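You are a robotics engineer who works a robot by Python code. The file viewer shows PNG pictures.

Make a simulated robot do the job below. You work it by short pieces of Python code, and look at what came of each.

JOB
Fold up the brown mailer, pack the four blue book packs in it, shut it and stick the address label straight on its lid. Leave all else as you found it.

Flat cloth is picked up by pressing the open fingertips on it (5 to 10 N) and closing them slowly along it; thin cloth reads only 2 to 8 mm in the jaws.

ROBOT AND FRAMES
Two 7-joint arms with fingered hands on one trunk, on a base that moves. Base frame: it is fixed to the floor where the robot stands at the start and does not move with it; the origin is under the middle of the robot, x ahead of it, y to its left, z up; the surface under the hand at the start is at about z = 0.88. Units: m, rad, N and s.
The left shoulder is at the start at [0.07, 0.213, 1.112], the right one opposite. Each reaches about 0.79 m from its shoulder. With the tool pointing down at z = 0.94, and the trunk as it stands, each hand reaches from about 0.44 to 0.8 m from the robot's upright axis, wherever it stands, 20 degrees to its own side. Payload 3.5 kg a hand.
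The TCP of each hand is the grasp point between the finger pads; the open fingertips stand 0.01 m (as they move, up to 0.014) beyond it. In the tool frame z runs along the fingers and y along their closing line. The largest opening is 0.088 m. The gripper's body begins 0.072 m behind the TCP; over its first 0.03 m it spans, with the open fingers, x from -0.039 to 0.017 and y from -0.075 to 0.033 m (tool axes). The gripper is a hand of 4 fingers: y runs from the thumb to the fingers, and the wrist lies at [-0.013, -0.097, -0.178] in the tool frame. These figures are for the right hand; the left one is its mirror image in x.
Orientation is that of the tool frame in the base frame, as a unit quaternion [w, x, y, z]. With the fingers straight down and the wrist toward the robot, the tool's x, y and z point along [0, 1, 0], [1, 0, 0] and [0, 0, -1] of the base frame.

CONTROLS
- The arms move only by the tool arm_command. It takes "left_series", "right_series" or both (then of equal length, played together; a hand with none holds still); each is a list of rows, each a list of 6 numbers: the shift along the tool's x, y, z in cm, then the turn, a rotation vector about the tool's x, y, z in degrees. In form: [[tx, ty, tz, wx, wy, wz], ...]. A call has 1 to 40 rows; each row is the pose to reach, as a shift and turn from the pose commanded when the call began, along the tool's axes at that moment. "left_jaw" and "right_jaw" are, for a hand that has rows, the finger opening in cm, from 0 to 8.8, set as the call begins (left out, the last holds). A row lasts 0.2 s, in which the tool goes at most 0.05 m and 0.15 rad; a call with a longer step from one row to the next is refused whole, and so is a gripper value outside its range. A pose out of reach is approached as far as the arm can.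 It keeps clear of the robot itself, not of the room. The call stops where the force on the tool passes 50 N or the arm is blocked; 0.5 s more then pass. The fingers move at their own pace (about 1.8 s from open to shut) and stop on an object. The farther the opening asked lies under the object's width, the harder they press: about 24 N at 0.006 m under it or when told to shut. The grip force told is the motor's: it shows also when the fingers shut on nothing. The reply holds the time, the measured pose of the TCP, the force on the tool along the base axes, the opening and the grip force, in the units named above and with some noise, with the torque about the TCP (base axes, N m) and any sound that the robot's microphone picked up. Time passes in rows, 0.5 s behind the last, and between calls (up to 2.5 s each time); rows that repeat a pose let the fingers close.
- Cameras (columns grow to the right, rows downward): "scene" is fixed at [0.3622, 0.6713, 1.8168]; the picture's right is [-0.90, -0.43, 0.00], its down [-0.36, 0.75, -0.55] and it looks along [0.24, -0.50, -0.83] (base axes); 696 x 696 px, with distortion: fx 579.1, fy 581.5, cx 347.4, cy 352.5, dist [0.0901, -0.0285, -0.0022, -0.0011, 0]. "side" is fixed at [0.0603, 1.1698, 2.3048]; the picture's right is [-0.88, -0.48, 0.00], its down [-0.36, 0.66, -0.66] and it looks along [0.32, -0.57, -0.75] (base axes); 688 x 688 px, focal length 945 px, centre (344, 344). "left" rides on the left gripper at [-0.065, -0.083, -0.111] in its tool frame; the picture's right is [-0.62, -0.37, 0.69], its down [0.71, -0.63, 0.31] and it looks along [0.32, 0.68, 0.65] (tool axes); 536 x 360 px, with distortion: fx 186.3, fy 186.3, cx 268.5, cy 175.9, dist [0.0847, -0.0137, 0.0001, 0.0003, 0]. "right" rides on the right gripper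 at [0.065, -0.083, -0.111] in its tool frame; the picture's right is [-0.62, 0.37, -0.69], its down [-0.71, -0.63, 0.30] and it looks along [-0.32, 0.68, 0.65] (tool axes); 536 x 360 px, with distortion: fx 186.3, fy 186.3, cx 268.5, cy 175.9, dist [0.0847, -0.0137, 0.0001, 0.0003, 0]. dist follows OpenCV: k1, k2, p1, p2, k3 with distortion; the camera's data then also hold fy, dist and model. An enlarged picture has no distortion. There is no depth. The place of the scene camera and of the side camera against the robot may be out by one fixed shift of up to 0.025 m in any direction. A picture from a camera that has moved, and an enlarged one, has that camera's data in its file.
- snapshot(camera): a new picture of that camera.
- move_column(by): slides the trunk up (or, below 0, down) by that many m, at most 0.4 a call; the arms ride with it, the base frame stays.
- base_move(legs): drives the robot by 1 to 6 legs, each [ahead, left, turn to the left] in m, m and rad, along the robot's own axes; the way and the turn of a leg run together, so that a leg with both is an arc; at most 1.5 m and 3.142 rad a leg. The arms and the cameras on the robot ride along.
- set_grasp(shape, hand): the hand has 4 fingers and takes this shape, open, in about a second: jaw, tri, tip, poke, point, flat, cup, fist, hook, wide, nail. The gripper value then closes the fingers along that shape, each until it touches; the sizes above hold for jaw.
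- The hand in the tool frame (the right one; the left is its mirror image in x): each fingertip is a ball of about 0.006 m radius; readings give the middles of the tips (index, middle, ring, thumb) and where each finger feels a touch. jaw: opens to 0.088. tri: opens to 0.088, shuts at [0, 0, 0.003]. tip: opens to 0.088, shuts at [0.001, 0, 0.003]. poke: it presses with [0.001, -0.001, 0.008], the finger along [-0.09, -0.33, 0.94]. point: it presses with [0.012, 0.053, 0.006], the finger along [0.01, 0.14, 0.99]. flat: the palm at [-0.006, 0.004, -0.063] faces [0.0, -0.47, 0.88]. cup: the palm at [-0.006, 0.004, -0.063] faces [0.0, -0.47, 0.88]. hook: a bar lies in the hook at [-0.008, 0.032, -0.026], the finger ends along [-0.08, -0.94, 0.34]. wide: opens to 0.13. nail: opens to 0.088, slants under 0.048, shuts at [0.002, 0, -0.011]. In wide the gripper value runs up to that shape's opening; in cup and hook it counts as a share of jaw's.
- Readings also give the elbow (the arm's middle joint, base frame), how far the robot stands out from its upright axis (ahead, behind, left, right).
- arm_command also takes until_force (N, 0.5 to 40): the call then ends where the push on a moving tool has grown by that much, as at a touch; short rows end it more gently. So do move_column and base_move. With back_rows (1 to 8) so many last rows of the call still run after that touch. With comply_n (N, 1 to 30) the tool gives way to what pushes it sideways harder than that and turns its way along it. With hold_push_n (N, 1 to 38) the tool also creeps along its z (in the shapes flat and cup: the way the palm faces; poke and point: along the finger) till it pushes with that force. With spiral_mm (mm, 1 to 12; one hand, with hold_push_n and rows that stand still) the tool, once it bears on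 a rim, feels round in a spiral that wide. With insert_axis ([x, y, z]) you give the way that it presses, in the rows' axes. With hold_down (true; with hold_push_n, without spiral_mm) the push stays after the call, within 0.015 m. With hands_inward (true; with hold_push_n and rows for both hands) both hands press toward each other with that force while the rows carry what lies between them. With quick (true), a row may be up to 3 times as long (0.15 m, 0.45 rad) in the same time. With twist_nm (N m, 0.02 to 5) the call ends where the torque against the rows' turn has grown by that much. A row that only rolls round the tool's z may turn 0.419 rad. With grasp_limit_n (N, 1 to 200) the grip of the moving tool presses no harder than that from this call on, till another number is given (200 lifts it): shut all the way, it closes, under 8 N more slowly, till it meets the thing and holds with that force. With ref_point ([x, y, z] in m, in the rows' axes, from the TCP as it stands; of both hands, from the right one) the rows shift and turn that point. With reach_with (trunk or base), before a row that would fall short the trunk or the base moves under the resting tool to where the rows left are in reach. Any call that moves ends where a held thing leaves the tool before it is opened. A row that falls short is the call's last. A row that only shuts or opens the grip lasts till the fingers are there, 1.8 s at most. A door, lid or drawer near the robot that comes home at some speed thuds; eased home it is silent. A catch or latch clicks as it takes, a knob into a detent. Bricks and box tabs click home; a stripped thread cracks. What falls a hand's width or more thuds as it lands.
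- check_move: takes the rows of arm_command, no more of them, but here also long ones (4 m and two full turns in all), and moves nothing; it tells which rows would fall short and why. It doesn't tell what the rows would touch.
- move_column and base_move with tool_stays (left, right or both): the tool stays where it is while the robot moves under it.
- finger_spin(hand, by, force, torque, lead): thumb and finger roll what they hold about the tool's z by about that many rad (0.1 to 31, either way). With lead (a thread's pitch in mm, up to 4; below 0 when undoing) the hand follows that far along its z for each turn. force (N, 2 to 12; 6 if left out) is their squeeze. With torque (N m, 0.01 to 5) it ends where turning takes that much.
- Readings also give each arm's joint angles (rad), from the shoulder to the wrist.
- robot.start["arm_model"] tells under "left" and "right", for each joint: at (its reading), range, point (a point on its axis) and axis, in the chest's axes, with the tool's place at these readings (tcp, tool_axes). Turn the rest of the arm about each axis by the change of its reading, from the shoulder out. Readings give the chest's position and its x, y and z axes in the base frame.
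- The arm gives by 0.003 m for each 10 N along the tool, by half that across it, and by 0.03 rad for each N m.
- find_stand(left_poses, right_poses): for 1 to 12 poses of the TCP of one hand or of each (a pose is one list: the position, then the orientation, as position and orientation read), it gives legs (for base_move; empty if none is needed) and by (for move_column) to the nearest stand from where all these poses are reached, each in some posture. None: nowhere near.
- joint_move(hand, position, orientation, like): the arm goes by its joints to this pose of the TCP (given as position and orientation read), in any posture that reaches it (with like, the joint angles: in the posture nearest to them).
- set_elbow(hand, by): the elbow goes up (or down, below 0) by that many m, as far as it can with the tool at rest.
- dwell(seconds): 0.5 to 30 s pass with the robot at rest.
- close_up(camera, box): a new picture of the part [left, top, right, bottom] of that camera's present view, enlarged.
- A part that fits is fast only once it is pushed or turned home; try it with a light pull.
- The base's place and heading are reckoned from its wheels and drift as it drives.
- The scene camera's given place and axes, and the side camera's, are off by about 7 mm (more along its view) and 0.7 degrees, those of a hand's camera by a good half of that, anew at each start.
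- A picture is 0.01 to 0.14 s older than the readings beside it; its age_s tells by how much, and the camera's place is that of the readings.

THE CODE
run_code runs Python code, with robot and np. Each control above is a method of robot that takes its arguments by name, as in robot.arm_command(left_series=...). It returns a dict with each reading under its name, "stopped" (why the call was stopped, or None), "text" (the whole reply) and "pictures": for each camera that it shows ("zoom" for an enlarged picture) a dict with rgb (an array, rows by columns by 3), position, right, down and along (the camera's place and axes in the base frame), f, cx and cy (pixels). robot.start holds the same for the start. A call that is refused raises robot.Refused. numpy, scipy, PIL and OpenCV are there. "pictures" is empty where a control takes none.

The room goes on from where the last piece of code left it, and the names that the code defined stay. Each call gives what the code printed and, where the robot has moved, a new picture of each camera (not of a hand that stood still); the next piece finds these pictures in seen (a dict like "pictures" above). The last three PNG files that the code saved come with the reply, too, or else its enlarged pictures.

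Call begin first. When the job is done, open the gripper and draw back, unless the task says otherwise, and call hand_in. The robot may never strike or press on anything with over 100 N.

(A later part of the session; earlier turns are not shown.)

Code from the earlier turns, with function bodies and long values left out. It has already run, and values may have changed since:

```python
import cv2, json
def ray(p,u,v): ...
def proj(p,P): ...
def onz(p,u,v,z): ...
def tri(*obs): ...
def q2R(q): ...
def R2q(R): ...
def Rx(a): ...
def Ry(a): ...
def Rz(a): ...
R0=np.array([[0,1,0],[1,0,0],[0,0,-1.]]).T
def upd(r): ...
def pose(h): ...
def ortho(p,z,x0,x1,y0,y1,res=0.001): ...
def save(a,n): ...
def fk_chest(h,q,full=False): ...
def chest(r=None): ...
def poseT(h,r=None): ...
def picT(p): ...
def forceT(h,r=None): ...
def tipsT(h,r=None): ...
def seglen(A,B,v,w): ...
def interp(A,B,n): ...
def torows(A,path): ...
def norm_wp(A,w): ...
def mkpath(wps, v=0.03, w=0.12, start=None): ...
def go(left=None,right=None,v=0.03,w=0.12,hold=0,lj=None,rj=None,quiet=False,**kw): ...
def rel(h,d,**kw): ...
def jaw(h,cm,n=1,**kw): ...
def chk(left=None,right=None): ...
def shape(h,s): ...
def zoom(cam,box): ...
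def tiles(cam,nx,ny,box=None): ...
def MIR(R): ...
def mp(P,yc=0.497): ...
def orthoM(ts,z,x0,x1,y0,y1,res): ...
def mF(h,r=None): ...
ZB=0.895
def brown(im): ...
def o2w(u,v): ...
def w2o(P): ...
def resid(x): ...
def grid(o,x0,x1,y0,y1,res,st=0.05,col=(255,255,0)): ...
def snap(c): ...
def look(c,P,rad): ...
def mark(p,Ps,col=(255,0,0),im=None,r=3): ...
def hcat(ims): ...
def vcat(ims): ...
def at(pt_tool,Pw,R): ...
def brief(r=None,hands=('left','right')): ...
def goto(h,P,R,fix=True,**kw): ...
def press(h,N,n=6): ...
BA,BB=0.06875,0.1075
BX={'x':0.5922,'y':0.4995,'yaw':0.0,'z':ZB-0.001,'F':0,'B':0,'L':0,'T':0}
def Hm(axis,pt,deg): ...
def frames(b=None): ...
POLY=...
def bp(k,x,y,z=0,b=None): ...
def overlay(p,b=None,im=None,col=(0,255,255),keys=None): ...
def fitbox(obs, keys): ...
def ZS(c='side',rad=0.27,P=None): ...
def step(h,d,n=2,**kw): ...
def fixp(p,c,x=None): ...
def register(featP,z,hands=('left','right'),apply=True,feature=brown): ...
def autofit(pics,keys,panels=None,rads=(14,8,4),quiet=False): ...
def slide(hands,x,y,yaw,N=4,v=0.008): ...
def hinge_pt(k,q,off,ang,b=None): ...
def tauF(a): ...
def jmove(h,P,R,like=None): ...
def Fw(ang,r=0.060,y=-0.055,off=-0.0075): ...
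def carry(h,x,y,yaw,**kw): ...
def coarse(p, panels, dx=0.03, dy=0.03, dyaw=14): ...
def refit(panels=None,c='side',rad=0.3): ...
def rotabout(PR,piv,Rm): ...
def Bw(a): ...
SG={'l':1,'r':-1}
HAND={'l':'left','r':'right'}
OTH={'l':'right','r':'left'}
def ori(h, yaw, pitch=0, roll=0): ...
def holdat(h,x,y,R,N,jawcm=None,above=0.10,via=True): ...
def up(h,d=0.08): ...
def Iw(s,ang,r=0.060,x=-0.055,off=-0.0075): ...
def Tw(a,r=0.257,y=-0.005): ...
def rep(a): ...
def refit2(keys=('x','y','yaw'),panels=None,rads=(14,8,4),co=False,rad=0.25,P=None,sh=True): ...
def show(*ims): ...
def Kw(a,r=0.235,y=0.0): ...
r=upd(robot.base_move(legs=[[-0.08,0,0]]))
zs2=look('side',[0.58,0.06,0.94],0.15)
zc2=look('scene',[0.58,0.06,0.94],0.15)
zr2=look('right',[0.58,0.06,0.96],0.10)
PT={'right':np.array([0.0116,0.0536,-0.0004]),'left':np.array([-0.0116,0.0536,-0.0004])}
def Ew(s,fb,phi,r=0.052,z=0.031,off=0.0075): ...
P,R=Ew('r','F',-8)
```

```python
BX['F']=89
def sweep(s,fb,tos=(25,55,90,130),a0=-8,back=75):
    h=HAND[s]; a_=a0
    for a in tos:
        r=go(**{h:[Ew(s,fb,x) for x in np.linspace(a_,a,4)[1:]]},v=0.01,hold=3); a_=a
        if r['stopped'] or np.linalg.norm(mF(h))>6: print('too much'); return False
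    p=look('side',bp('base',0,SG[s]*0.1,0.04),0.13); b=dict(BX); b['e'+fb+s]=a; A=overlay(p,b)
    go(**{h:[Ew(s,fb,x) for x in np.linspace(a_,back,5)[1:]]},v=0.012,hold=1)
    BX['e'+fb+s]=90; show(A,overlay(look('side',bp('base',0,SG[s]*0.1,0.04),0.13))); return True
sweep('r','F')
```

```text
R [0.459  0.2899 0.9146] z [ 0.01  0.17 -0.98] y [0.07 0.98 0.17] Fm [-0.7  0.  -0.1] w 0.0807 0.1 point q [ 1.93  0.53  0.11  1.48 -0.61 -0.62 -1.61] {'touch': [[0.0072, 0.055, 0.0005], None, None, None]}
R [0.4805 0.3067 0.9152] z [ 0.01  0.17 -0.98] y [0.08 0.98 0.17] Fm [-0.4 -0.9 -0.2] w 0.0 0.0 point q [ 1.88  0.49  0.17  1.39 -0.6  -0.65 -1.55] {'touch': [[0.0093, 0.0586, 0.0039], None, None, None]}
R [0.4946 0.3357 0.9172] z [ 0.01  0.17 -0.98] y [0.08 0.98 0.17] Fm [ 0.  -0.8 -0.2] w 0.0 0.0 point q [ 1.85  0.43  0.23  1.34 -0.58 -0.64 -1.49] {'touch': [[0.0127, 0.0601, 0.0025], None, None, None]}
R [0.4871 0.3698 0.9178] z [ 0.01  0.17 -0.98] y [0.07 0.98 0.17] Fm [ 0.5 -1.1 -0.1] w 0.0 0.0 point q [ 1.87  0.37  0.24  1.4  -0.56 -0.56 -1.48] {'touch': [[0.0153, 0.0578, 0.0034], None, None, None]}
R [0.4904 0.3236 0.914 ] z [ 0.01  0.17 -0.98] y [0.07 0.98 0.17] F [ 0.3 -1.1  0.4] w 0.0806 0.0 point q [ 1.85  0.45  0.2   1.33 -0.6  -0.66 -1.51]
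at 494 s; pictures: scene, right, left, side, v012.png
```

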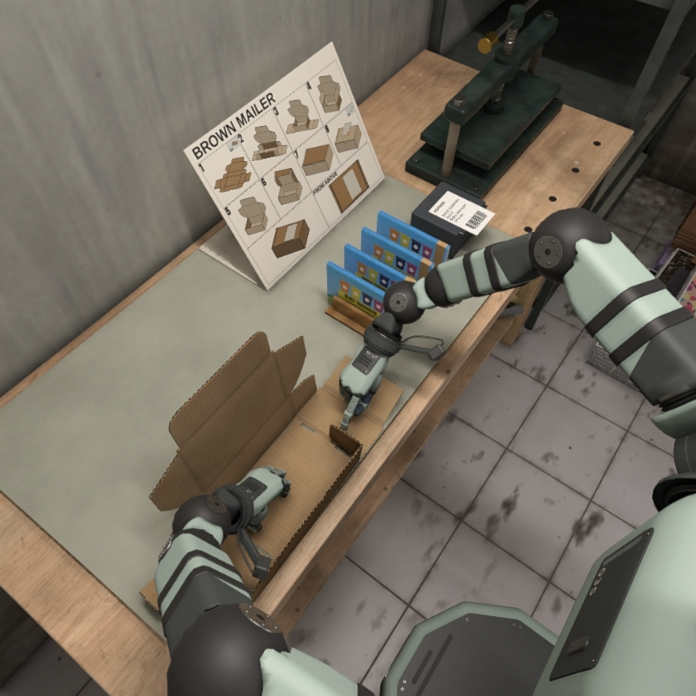

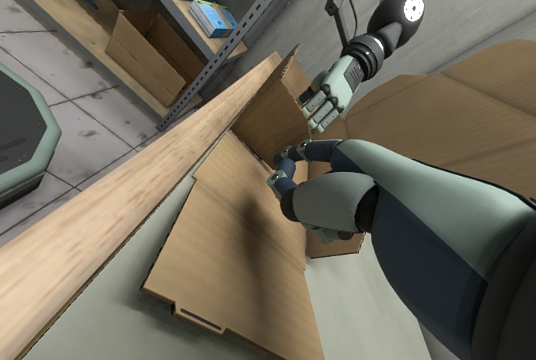

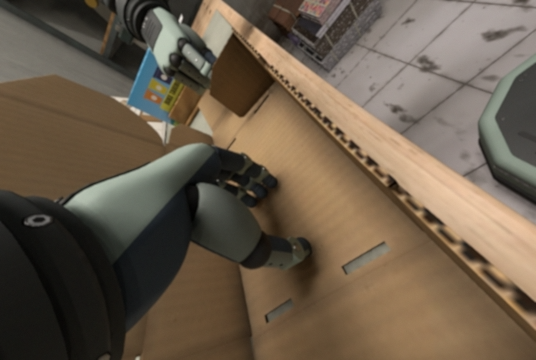

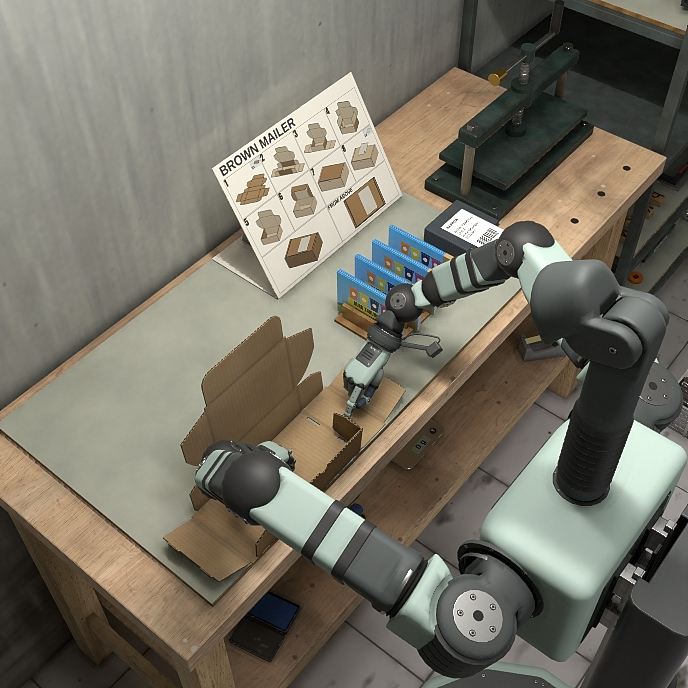

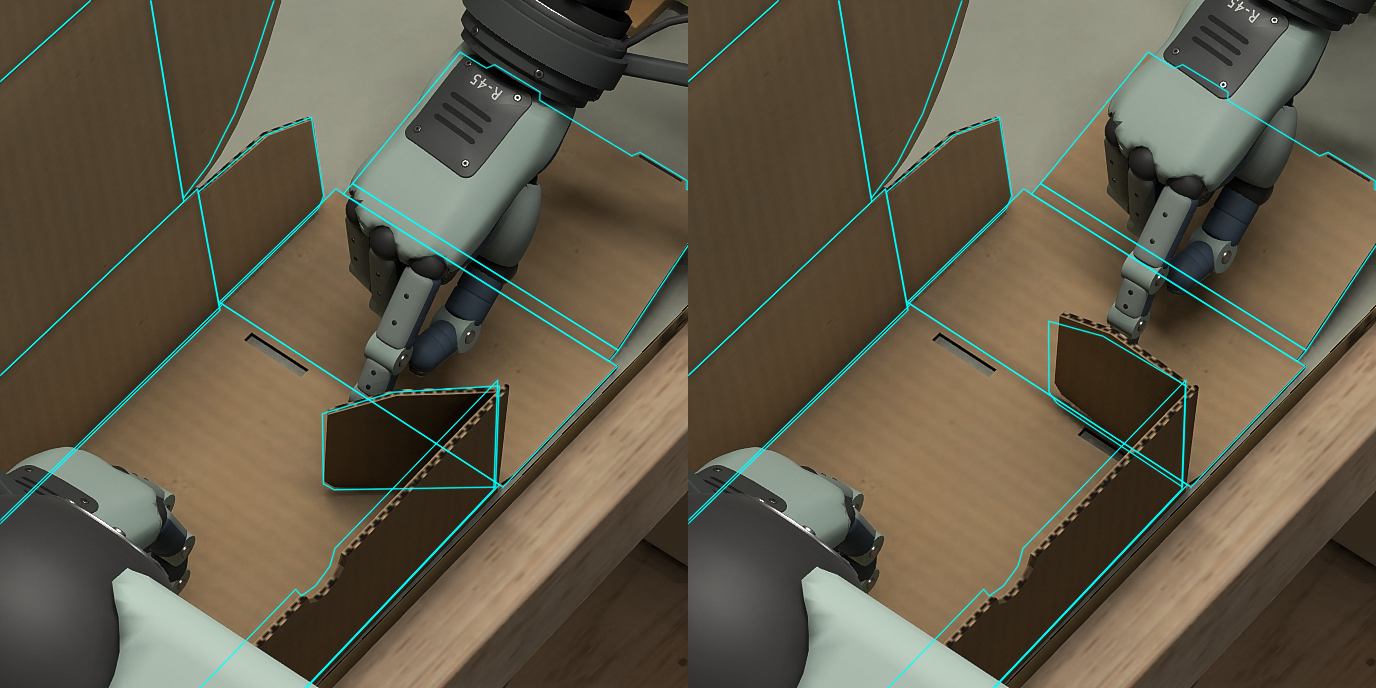

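```python
BX.update(eFr=86,F=85)
OBS={'book%d'%i:([0.523,y-0.005,0.893],[0.683,y+0.005,1.011]) for i,y in enumerate([0.1555,0.1005,0.046,-0.009])}
OBS['rack']=([0.53,-0.04,0.893],[0.675,0.183,0.93]); OBS['board']=([0.431,-0.3,0.88],[1.0,0.775,0.893]); OBS['table']=([0.40,-0.9,0.82],[1.05,0.87,0.882]); OBS['printer']=([0.50,-0.19,0.893],[0.63,-0.07,0.985])
SPH={'cam':((0.068,-0.089,-0.117),0.023),'stalk':((0.035,-0.075,-0.125),0.012),'flange':((-0.013,-0.060,-0.130),0.040),'wrist':((-0.013,-0.097,-0.178),0.047),'palm':((-0.01,0.008,-0.085),0.027),'palm2':((-0.01,-0.022,-0.098),0.030)}
def spheres(h,PR):
    m=np.array([-1,1,1]) if h=='left' else 1
    return {k:(PR[0]+PR[1]@(np.array(c)*m),r) for k,(c,r) in SPH.items()}
def dpanel(P,k,f):
    q=np.linalg.inv(f[k])@np.r_[P,1]; d=cv2.pointPolygonTest((np.array(POLY[k])*1000).astype(np.float32),(float(q[0]*1000),float(q[1]*1000)),True)/1000
    return np.hypot(min(d,0),q[2])
def clear(h,wps,start=None,b=None,other=True,n=4):
    path=mkpath({h:wps},0.01,0.08,start={h:start} if start else None)[h]; f=frames(b); best={}
    oh='left' if h=='right' else 'right'; os_=spheres(oh,poseT(oh))
    for i,PR in enumerate(path):
        for k,(c,r) in spheres(h,PR).items():
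            ds={o:np.linalg.norm(np.maximum(np.maximum(np.array(lo)-c,c-np.array(hi)),0))-r for o,(lo,hi) in OBS.items()}
            ds.update({'P_'+p:dpanel(c,p,f)-r for p in POLY})
            if other: ds.update({'H_'+o:np.linalg.norm(c-c2)-r-r2 for o,(c2,r2) in os_.items()})
            for o,d in ds.items():
                if d<best.get((k,o),(9,))[0]: best[(k,o)]=(d,i/len(path))
    L=sorted(best.items(),key=lambda x:x[1][0])[:n]; print('clear',[(k,round(float(v[0])*1000),round(v[1],2)) for k,v in L]); return L[0][1][0]
def to_back_ear(s):
    h=HAND[s]; g=SG[s]; Rm=ori(h,70,0)
    return [at(PT[h],bp('base',-0.015,g*0.165,0.035),Rm),at(PT[h],bp('base',0.03,g*0.188,0.038),Rm),at(PT[h],bp('base',0.092,g*0.188,0.036),Rm),at(PT[h],bp('base',0.092,g*0.165,0.031),ori(h,80,5)),Ew(s,'B',-9)]
w=to_back_ear('r'); d=clear('right',w+[Ew('r','B',a) for a in (30,60,90,134)]); r=chk(right=w+[Ew('r','B',a) for a in (30,60,90,134)])
if d>0.003 and 'every row' in r['text']:
    go(right=w,v=0.015); goto('right',*w[-1])
    show(overlay(look('side',bp('base',0.03,-0.13,0.04),0.13)),overlay(snap('right'),keys=['eFr','B','eBr']))
```

```text
clear [(('cam', 'book0'), 3, 0.57), (('wrist', 'book0'), 17, 0.57), (('flange', 'book0'), 18, 0.57), (('palm', 'P_Dr'), 23, 0.82)]
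right hand would fall short: row 5 (row 5: the arm is stretched; short by 0.01 m and 0.157 rad; another posture of the arm reaches the last pose; with reach_with the robot looks for a place from which the rows are in reach)
right fingertips at the last pose, as now bent (base frame): [[0.603, 0.323, 0.927], [0.574, 0.26, 0.964], [0.582, 0.249, 0.969], [0.581, 0.301, 0.945]]
at 494 s; pictures: scene, side
```

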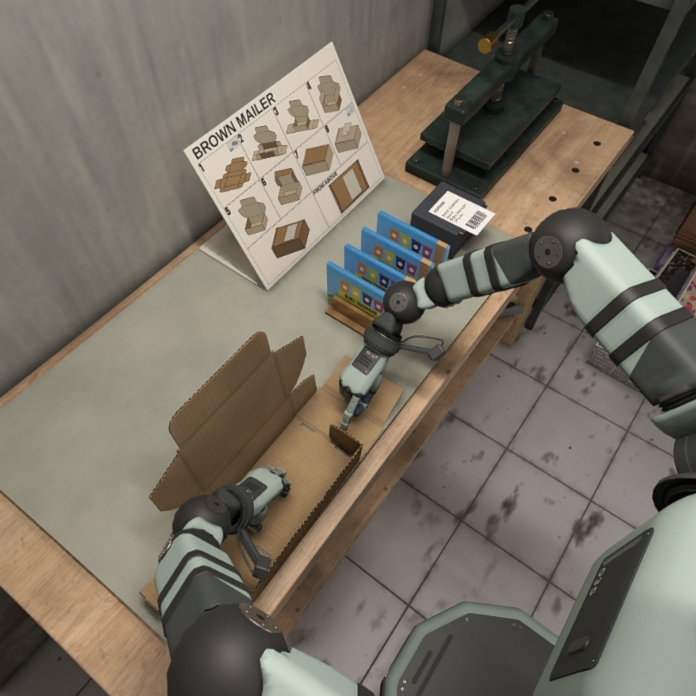

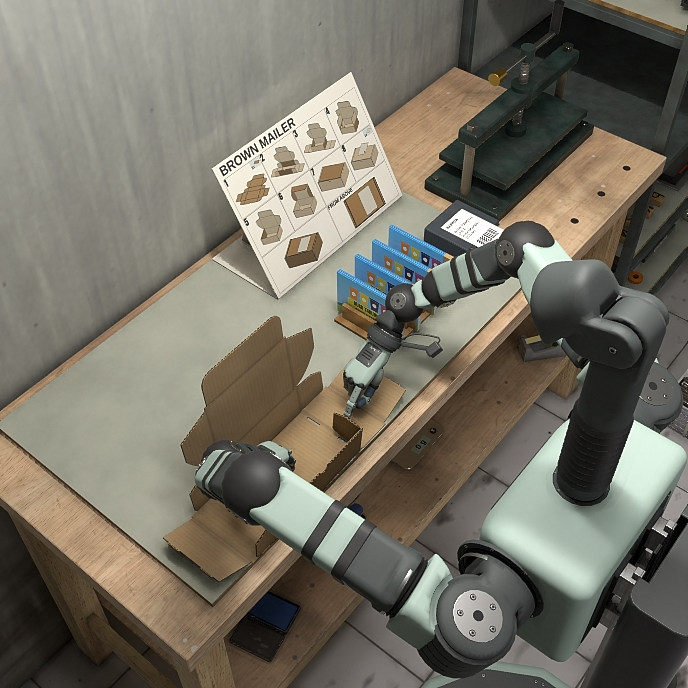

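```python
def Ew(s,fb,phi,r=0.052,z=0.031,off=0.0075):
    h=HAND[s]; g=SG[s]; k='e'+fb+s; b=dict(BX); b[k]=phi
    sx=-1 if fb=='F' else 1
    P=bp(k,sx*(BA+z),g*(0.105+r),-off,b); P[2]=ZB+z
    if fb=='F': return at(PT[h],P,ori(h,85,10))
    return at(PT[h],P,ori(h,np.interp(phi,[0,30,90,135],[77,82,80,58]),np.interp(phi,[0,50],[4,10])))
def to_back_ear(s):
    h=HAND[s]; g=SG[s]; Rm=ori(h,70,0)
    return [at(PT[h],bp('base',-0.015,g*0.165,0.035),Rm),at(PT[h],bp('base',0.03,g*0.188,0.038),Rm),at(PT[h],bp('base',0.092,g*0.188,0.036),Rm),at(PT[h],bp('base',0.092,g*0.165,0.031),ori(h,73,2)),Ew(s,'B',-9)]
w=to_back_ear('r'); d=clear('right',w+[Ew('r','B',a) for a in (30,60,90,134)]); r=chk(right=w+[Ew('r','B',a) for a in (30,60,90,134)])
if d>0.003 and 'every row' in r['text']:
    go(right=w,v=0.015); goto('right',*w[-1])
    show(overlay(look('side',bp('base',0.03,-0.13,0.04),0.13)),overlay(snap('right'),keys=['eFr','B','eBr']))
```

```text
clear [(('wrist', 'book0'), 21, 0.76), (('flange', 'book0'), 22, 0.46), (('palm', 'P_Dr'), 28, 0.59), (('cam', 'book0'), 34, 0.62)]
every row is in reach
right fingertips at the last pose, as now bent (base frame): [[0.603, 0.323, 0.927], [0.574, 0.26, 0.964], [0.582, 0.249, 0.969], [0.581, 0.301, 0.945]]
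R [0.5935 0.2909 0.923 ] z [ 0.02  0.07 -1.  ] y [0.22 0.97 0.07] F [ 0.  -0.2  0.9] w 0.0806 0.1 point q [ 1.59  0.37  0.44  0.67 -0.47 -0.96 -1.31] 
R [0.5917 0.2942 0.9213] z [ 0.02  0.07 -1.  ] y [0.21 0.98 0.07] F [-0.1 -1.3 -0.2] w 0.0806 0.0 point q [ 1.6   0.37  0.42  0.7  -0.48 -0.94 -1.32]
at 499 s; pictures: scene, right, side, v013.png
```

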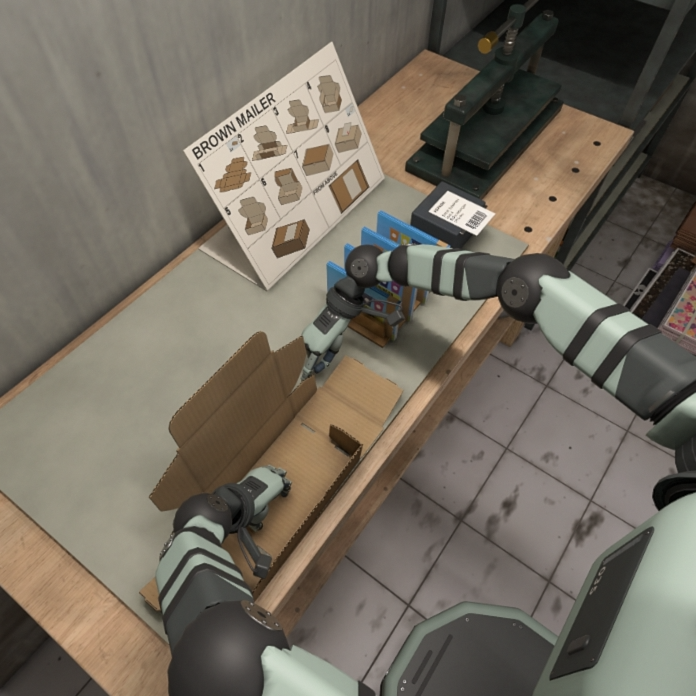

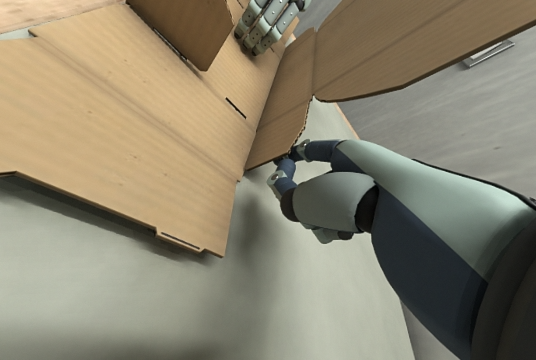

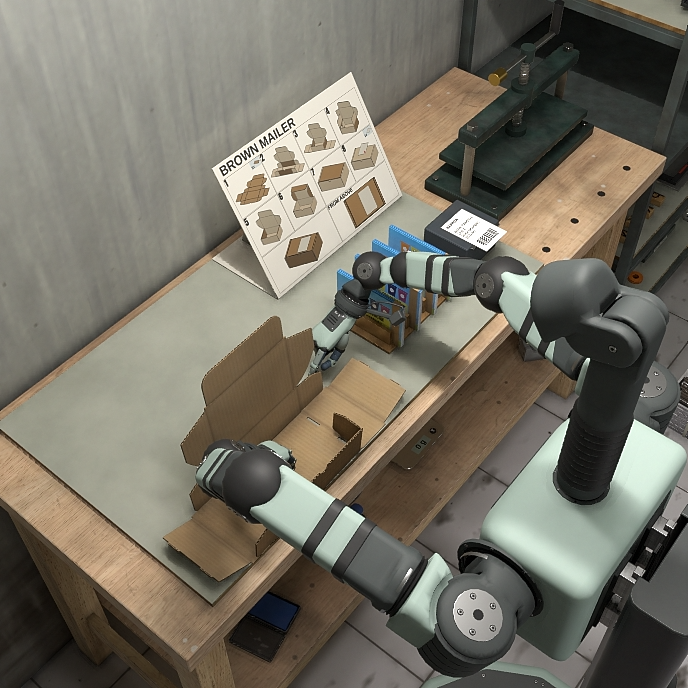

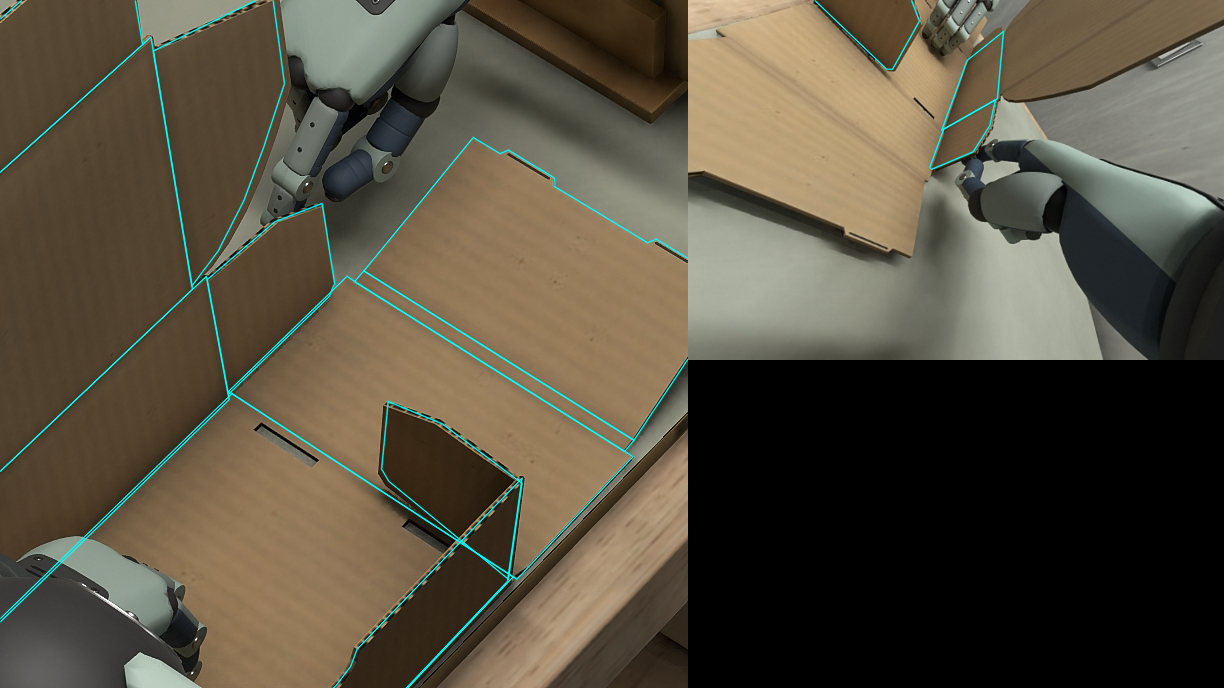

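```python
def Ew(s,fb,phi,r=0.052,z=0.031,off=0.0075):
    h=HAND[s]; g=SG[s]; k='e'+fb+s; b=dict(BX); b[k]=phi
    sx=-1 if fb=='F' else 1
    P=bp(k,sx*(BA+z),g*(0.105+r),-off,b); P[2]=ZB+z
    if fb=='F': return at(PT[h],P,ori(h,85,10))
    return at(PT[h],P,ori(h,np.interp(phi,[0,30,90,135],[77,82,80,67]),np.interp(phi,[0,50],[4,10])))
sweep('r','B',tos=(25,55,90,115,134),a0=-9,back=72)
```

```text
R [0.566  0.2919 0.9206] z [ 0.01  0.12 -0.99] y [0.14 0.98 0.12] Fm [ 0.9 -0.2  0.4] w 0.0806 0.0 point q [ 1.64  0.43  0.39  0.83 -0.56 -0.92 -1.35] {'touch': [[0.0169, 0.0529, -0.0007], None, None, None]}
R [0.5429 0.3081 0.9162] z [ 0.03  0.17 -0.99] y [0.14 0.98 0.17] Fm [ 0.6 -0.5  0. ] w 0.0806 0.0 point q [ 1.71  0.45  0.32  1.04 -0.6  -0.78 -1.39] {'touch': [[0.0161, 0.0573, 0.004], None, None, None]}
R [0.526  0.3365 0.9147] z [ 0.03  0.18 -0.98] y [0.16 0.97 0.18] Fm [ 0.4 -0.6  0.2] w 0.0002 0.0 point q [ 1.78  0.42  0.28  1.19 -0.58 -0.64 -1.39] {'touch': [[0.0164, 0.0568, 0.0043], None, None, None]}
R [0.5239 0.3587 0.9166] z [ 0.05  0.16 -0.99] y [0.27 0.95 0.17] Fm [-0.3 -0.9  0.2] w 0.0002 0.0 point q [ 1.85  0.39  0.26  1.35 -0.51 -0.45 -1.35] {'touch': [[0.0087, 0.0581, 0.0032], None, None, None]}
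R [0.5226 0.3746 0.9176] z [ 0.06  0.17 -0.98] y [0.36 0.91 0.18] Fm [-0.6 -0.8  0.2] w 0.0802 0.1 point q [ 1.87  0.38  0.28  1.42 -0.47 -0.32 -1.3 ] {'touch': [[0.0085, 0.0578, 0.0043], None, None, None]}
R [0.5348 0.3184 0.9152] z [ 0.02  0.17 -0.99] y [0.16 0.97 0.17] F [ 0.4  0.7 -0.4] w 0.0802 0.0 point q [ 1.75  0.44  0.28  1.11 -0.61 -0.7  -1.37]
at 511 s; pictures: scene, right, side, v014.png
```

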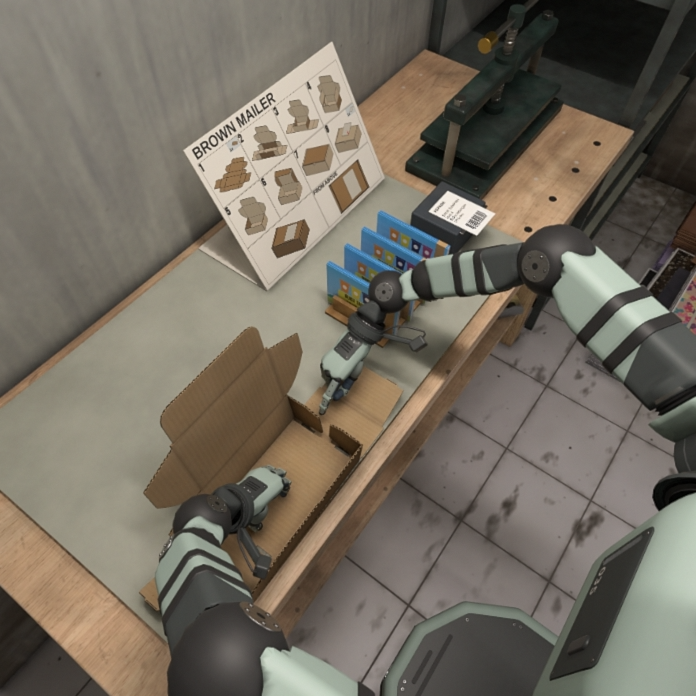

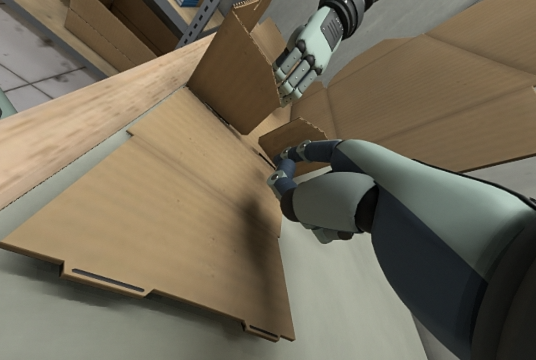

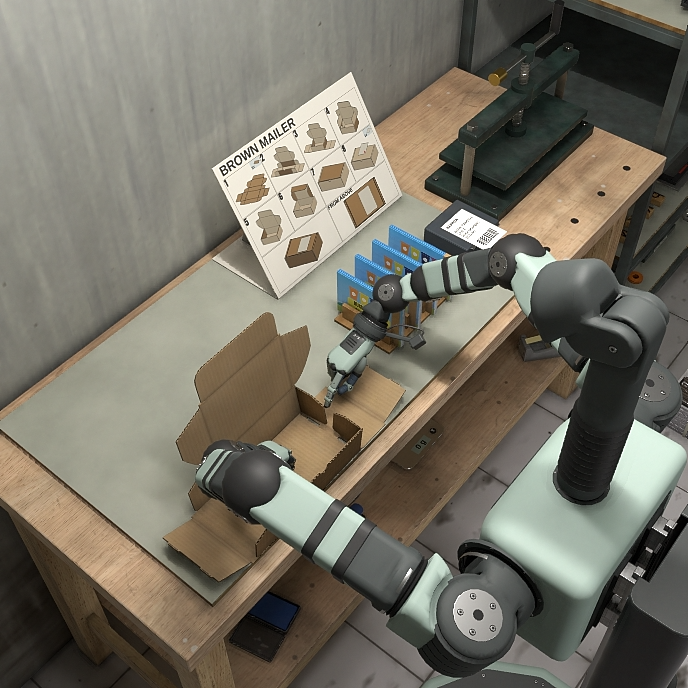

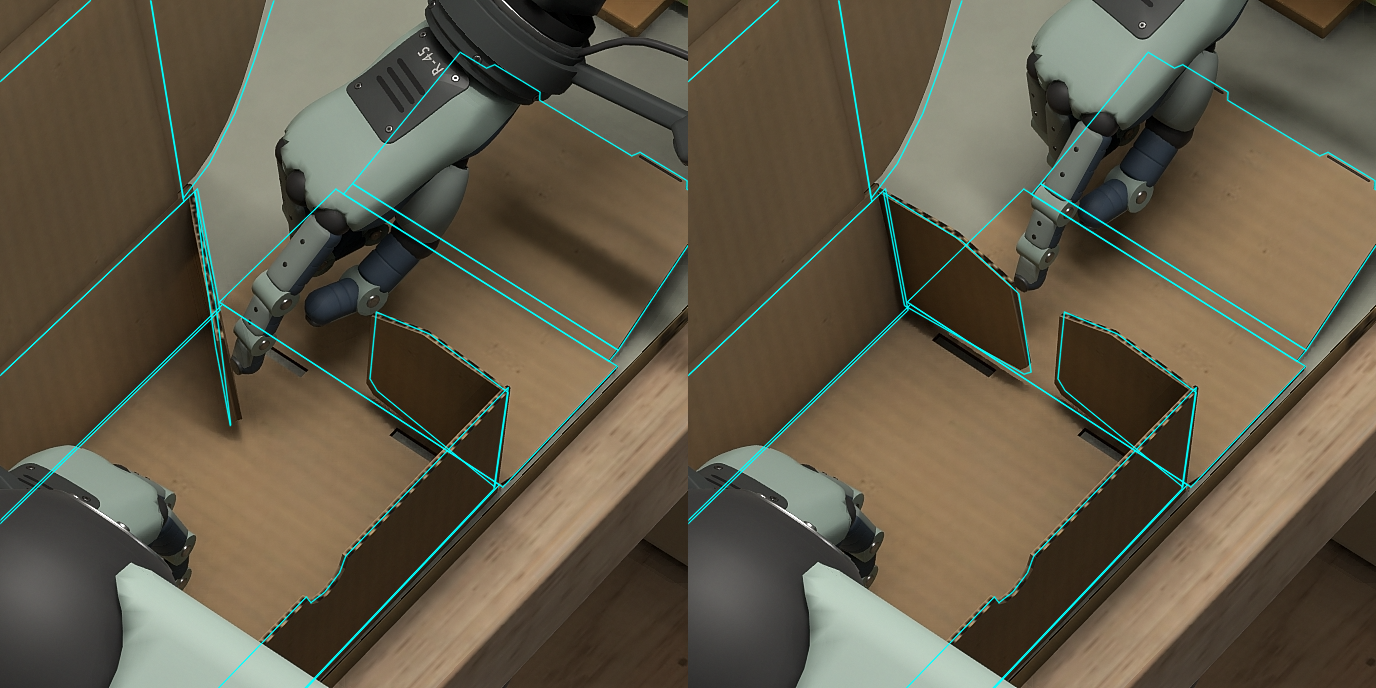

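```python
BX.update(eBr=89,B=82)
P,R=poseT('right'); go(right=[(P+[-0.02,-0.015,0.02],R),(P+[-0.06,-0.02,0.12],R)],quiet=True)
shape('right','jaw')
up('left',0.11)
P,R=poseT('left'); go(left=[(P+[-0.04,0.08,0.03],R),([0.44,0.72,1.06],ori('left',82,10))],quiet=True)
shape('left','point')
ps,pc=refit2(['x','y','yaw','B'],rads=(6,4))
holdat('right',-0.005,-0.04,ori('right',85),20,jawcm=5,above=0.15)
P,R=Ew('l','F',-9)
w=[(P+[0,0,0.08],R),(P,R)]; clear('left',w+[Ew('l','F',a) for a in (45,90,133)]); chk(left=w+[Ew('l','F',a) for a in (45,90,133)])
go(left=[(P+[0,0,0.08],R)]); goto('left',P,R,v=0.015)
```

```text
R [0.4751 0.2983 1.0357] z [ 0.03  0.17 -0.99] y [0.15 0.97 0.17] F [-0.9  0.3 -0.3] w 0.0792 0.1 jaw q [ 2.28  0.52  0.07  1.61 -0.56 -0.69 -1.4 ] 
L [0.4413 0.7224 1.0601] z [ 0.03 -0.18 -0.98] y [ 0.15 -0.97  0.18] F [-0.3  0.5  0.2] w 0.0 0.0 point q [ 2.45  0.64 -0.02  1.72 -0.48 -0.79 -1.52] 
{'x': 0.5031, 'y': 0.5016, 'yaw': 0.8415, 'B': 80.7284} n 1081 mad 0.94
R [0.501  0.4606 0.9049] z [ 0.01  0.   -1.  ] y [0.08 1.   0.  ] Fm [-1.7 -2.  17.8] w 0.0515 0.1 jaw q [ 1.86  0.05  0.26  1.31 -0.43 -0.45 -1.26] {'touch': [[0.0082, 0.0337, 0.0101], [-0.0074, 0.0298, 0.0097], None, [0.0039, -0.0369, 0.0094]]}
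clear [(('palm', 'P_eFl'), 45, 0.52), (('palm2', 'P_eFl'), 51, 0.97), (('palm2', 'P_R2l'), 52, 0.59), (('palm', 'P_F'), 52, 0.97)]
every row is in reach
left fingertips at the last pose, as now bent (base frame): [[0.571, 0.481, 0.924], [0.596, 0.545, 0.961], [0.61, 0.547, 0.965], [0.571, 0.511, 0.942]]
L [0.421  0.7087 0.9944] z [ 0.01 -0.17 -0.99] y [ 0.1  -0.98  0.17] F [-0.2  0.6 -0.9] w 0.0 0.2 point q [ 2.28  0.61 -0.02  1.75 -0.51 -0.67 -1.64] 
L [0.4201 0.7082 0.9169] z [ 0.02 -0.17 -0.99] y [ 0.1  -0.98  0.17] F [-0.5  0.6  0.2] w 0.0 0.1 point q [ 2.02  0.6   0.03  1.65 -0.56 -0.58 -1.72]
at 534 s; pictures: scene, right, left, side, v015.png
```

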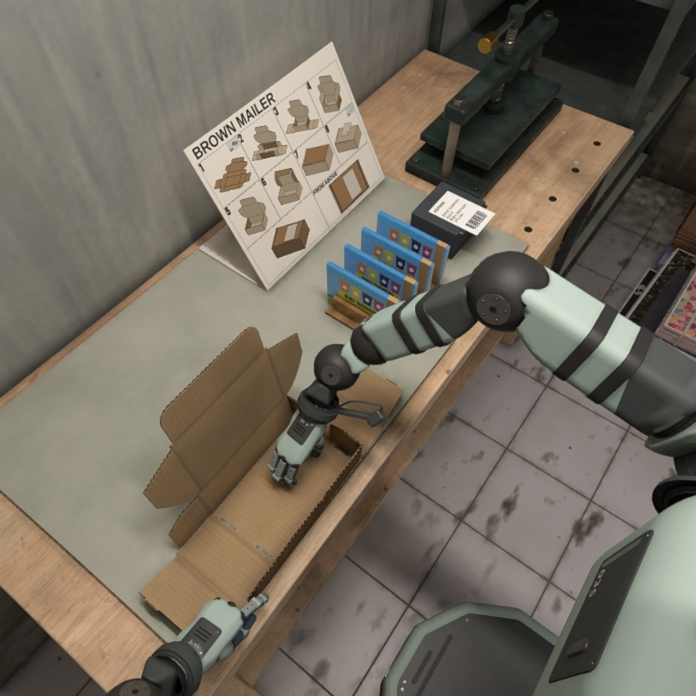

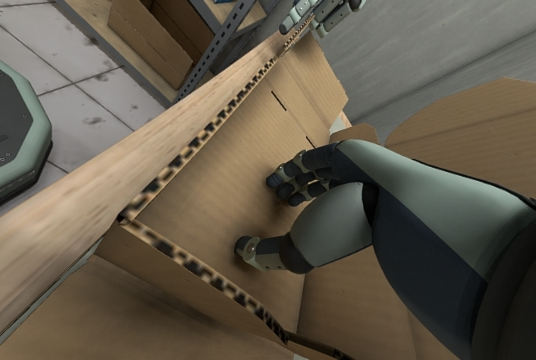

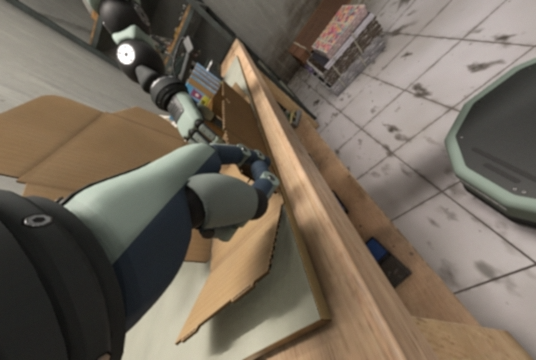

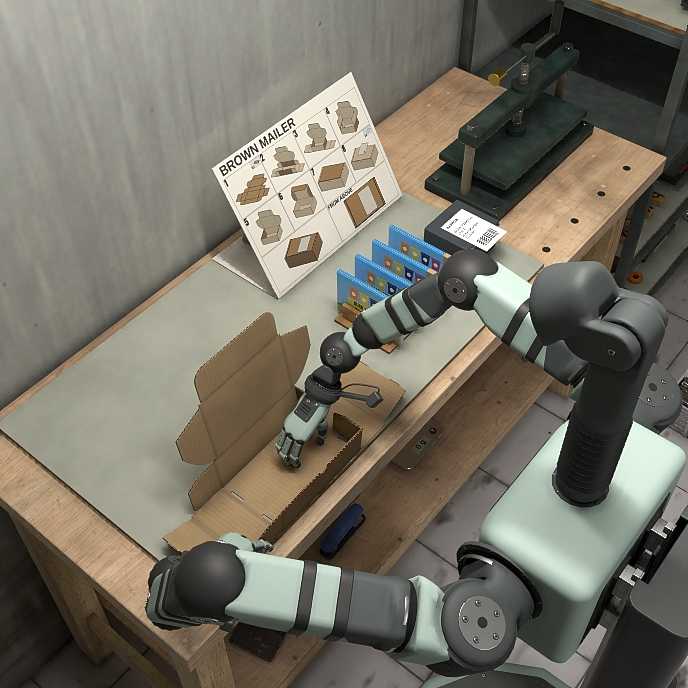

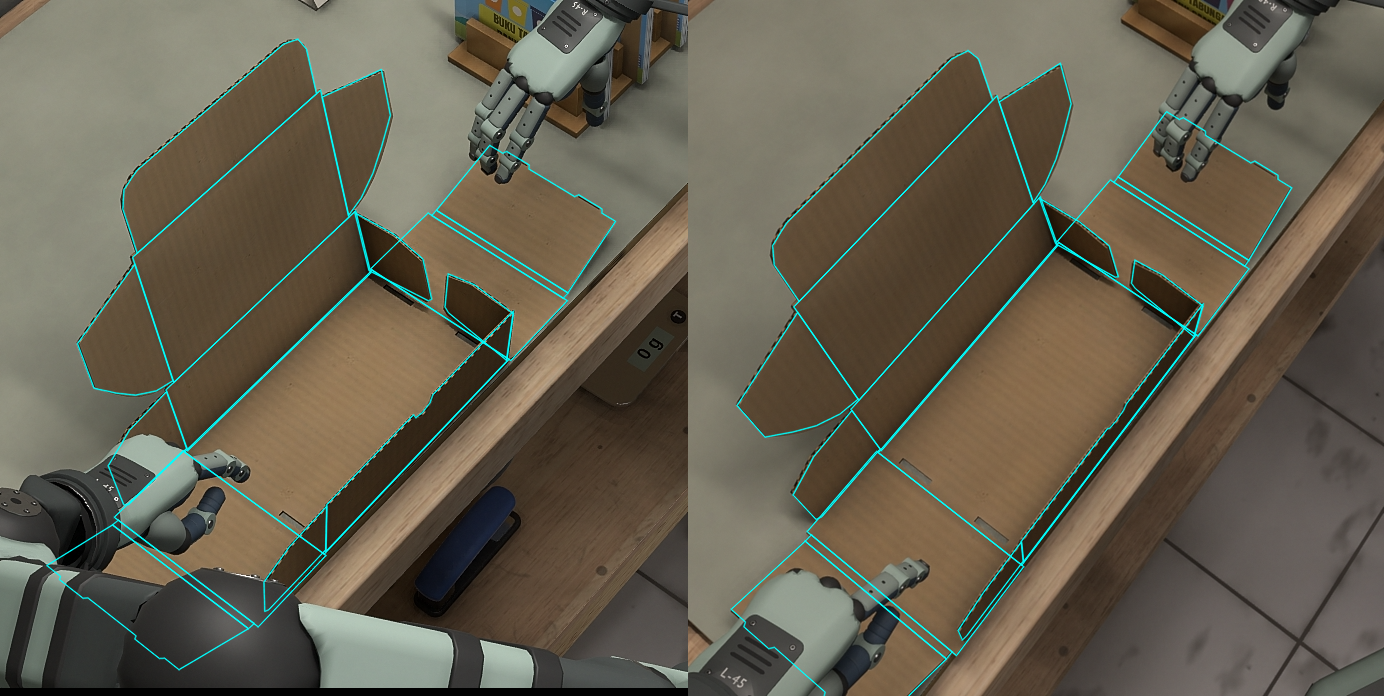

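```python
def sweep(s,fb,tos=(25,55,90,130),a0=-8,back=75):
    h=HAND[s]; a_=a0
    for a in tos:
        r=go(**{h:[Ew(s,fb,x) for x in np.linspace(a_,a,4)[1:]]},v=0.01,hold=3); a_=a
        if r['stopped'] or np.linalg.norm(mF(h))>6: print('too much'); return False
    go(**{h:[Ew(s,fb,x) for x in np.linspace(a_,back,5)[1:]]},v=0.012,hold=1)
    BX['e'+fb+s]=89; show(overlay(look('scene',bp('base',0,SG[s]*0.1,0.04),0.13)),overlay(snap(OTH[s]),keys=['eF'+s,'eB'+s,'F','B'])); return True
if sweep('l','F',tos=(25,55,90,134),a0=-9):
    w=to_back_ear('l'); d=clear('left',w+[Ew('l','B',a) for a in (30,60,90,134)]); r=chk(left=w+[Ew('l','B',a) for a in (30,60,90,134)])
    if d>0.003 and 'every row' in r['text']:
        go(left=w,v=0.015); goto('left',*w[-1])
        sweep('l','B',tos=(25,55,90,115,134),a0=-9,back=72)
```

```text
L [0.4514 0.7089 0.9178] z [ 0.02 -0.17 -0.99] y [ 0.09 -0.98  0.17] Fm [-1.6  0.2 -0.3] w 0.0807 0.0 point q [ 1.95  0.58  0.11  1.49 -0.57 -0.66 -1.65] {'touch': [[-0.0063, 0.0553, 0.0021], None, None, None]}
L [0.474  0.6953 0.9151] z [ 0.01 -0.17 -0.98] y [ 0.1  -0.98  0.17] Fm [-0.4  1.  -0.1] w 0.0807 0.0 point q [ 1.88  0.55  0.18  1.38 -0.57 -0.69 -1.58] {'touch': [[-0.0078, 0.0583, 0.0031], None, None, None]}
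L [0.4883 0.6701 0.9161] z [ 0.01 -0.18 -0.98] y [ 0.1  -0.98  0.18] Fm [-0.1  0.5  0.1] w 0.0807 0.1 point q [ 1.86  0.5   0.23  1.35 -0.55 -0.67 -1.54] {'touch': [[-0.0072, 0.0582, 0.0049], None, None, None]}
L [0.4786 0.6261 0.9166] z [ 0.02 -0.17 -0.98] y [ 0.11 -0.98  0.17] Fm [0.4 1.2 0.2] w 0.0807 0.1 point q [ 1.89  0.43  0.24  1.46 -0.52 -0.54 -1.52] {'touch': [[-0.0144, 0.0567, 0.0036], None, None, None]}
L [0.4848 0.6812 0.9164] z [ 0.02 -0.17 -0.98] y [ 0.1  -0.98  0.17] F [-0.2  0.2  0.2] w 0.0807 0.0 point q [ 1.87  0.52  0.2   1.36 -0.57 -0.68 -1.55] 
clear [(('palm', 'P_Dl'), 27, 0.61), (('palm', 'P_eBl'), 38, 0.94), (('palm2', 'P_Dl'), 42, 0.94), (('palm', 'P_eFl'), 42, 0.97)]
every row is in reach
left fingertips at the last pose, as now bent (base frame): [[0.628, 0.471, 0.926], [0.634, 0.539, 0.963], [0.646, 0.545, 0.967], [0.619, 0.499, 0.944]]
L [0.5886 0.7141 0.922 ] z [ 0.01 -0.07 -1.  ] y [ 0.23 -0.97  0.07] F [ 0.5 -0.  -0.1] w 0.0807 0.1 point q [ 1.56  0.41  0.48  0.63 -0.44 -1.01 -1.35] 
L [0.5879 0.7154 0.9212] z [ 0.02 -0.06 -1.  ] y [ 0.24 -0.97  0.07] F [-0.8 -0.   0.2] w 0.0807 0.1 point q [ 1.57  0.41  0.46  0.65 -0.45 -1.   -1.35] 
L [0.5625 0.7113 0.9193] z [ 0.02 -0.13 -0.99] y [ 0.17 -0.98  0.13] Fm [ 1.   0.3 -0.1] w 0.0807 0.1 point q [ 1.63  0.47  0.41  0.82 -0.54 -0.94 -1.39] {'touch': [[-0.0173, 0.0518, -0.014], None, None, None]}
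L [0.5408 0.6959 0.9165] z [ 0.03 -0.17 -0.99] y [ 0.16 -0.97  0.17] Fm [ 0.8  1.2 -0. ] w 0.0 0.2 point q [ 1.69  0.5   0.35  0.99 -0.58 -0.84 -1.41] {'touch': [[-0.0158, 0.0581, 0.0033], None, None, None]}
L [0.5241 0.6676 0.9164] z [ 0.03 -0.17 -0.98] y [ 0.19 -0.97  0.17] Fm [ 0.   0.4 -0.1] w 0.0 0.0 point q [ 1.78  0.47  0.28  1.19 -0.56 -0.68 -1.42] {'touch': [[-0.0159, 0.0572, 0.0041], None, None, None]}
L [0.5216 0.6457 0.9166] z [ 0.05 -0.17 -0.98] y [ 0.3  -0.94  0.18] Fm [-0.5  1.   0.6] w 0.0803 0.0 point q [ 1.84  0.45  0.27  1.34 -0.5  -0.48 -1.38] {'touch': [[-0.0088, 0.0576, 0.004], None, None, None]}
L [0.5228 0.6301 0.9159] z [ 0.07 -0.16 -0.98] y [ 0.39 -0.9   0.17] Fm [-0.5  0.9  0.4] w 0.0 0.0 point q [ 1.87  0.44  0.31  1.43 -0.42 -0.35 -1.36] {'touch': [[-0.0086, 0.0581, 0.0036], None, None, None]}
L [0.5307 0.6849 0.9156] z [ 0.03 -0.17 -0.99] y [ 0.17 -0.97  0.17] F [-0.1 -0.6  0.3] w 0.0807 0.1 point q [ 1.75  0.49  0.32  1.12 -0.55 -0.75 -1.43]
at 560 s; pictures: scene, left, side, v016.png, v017.png
```

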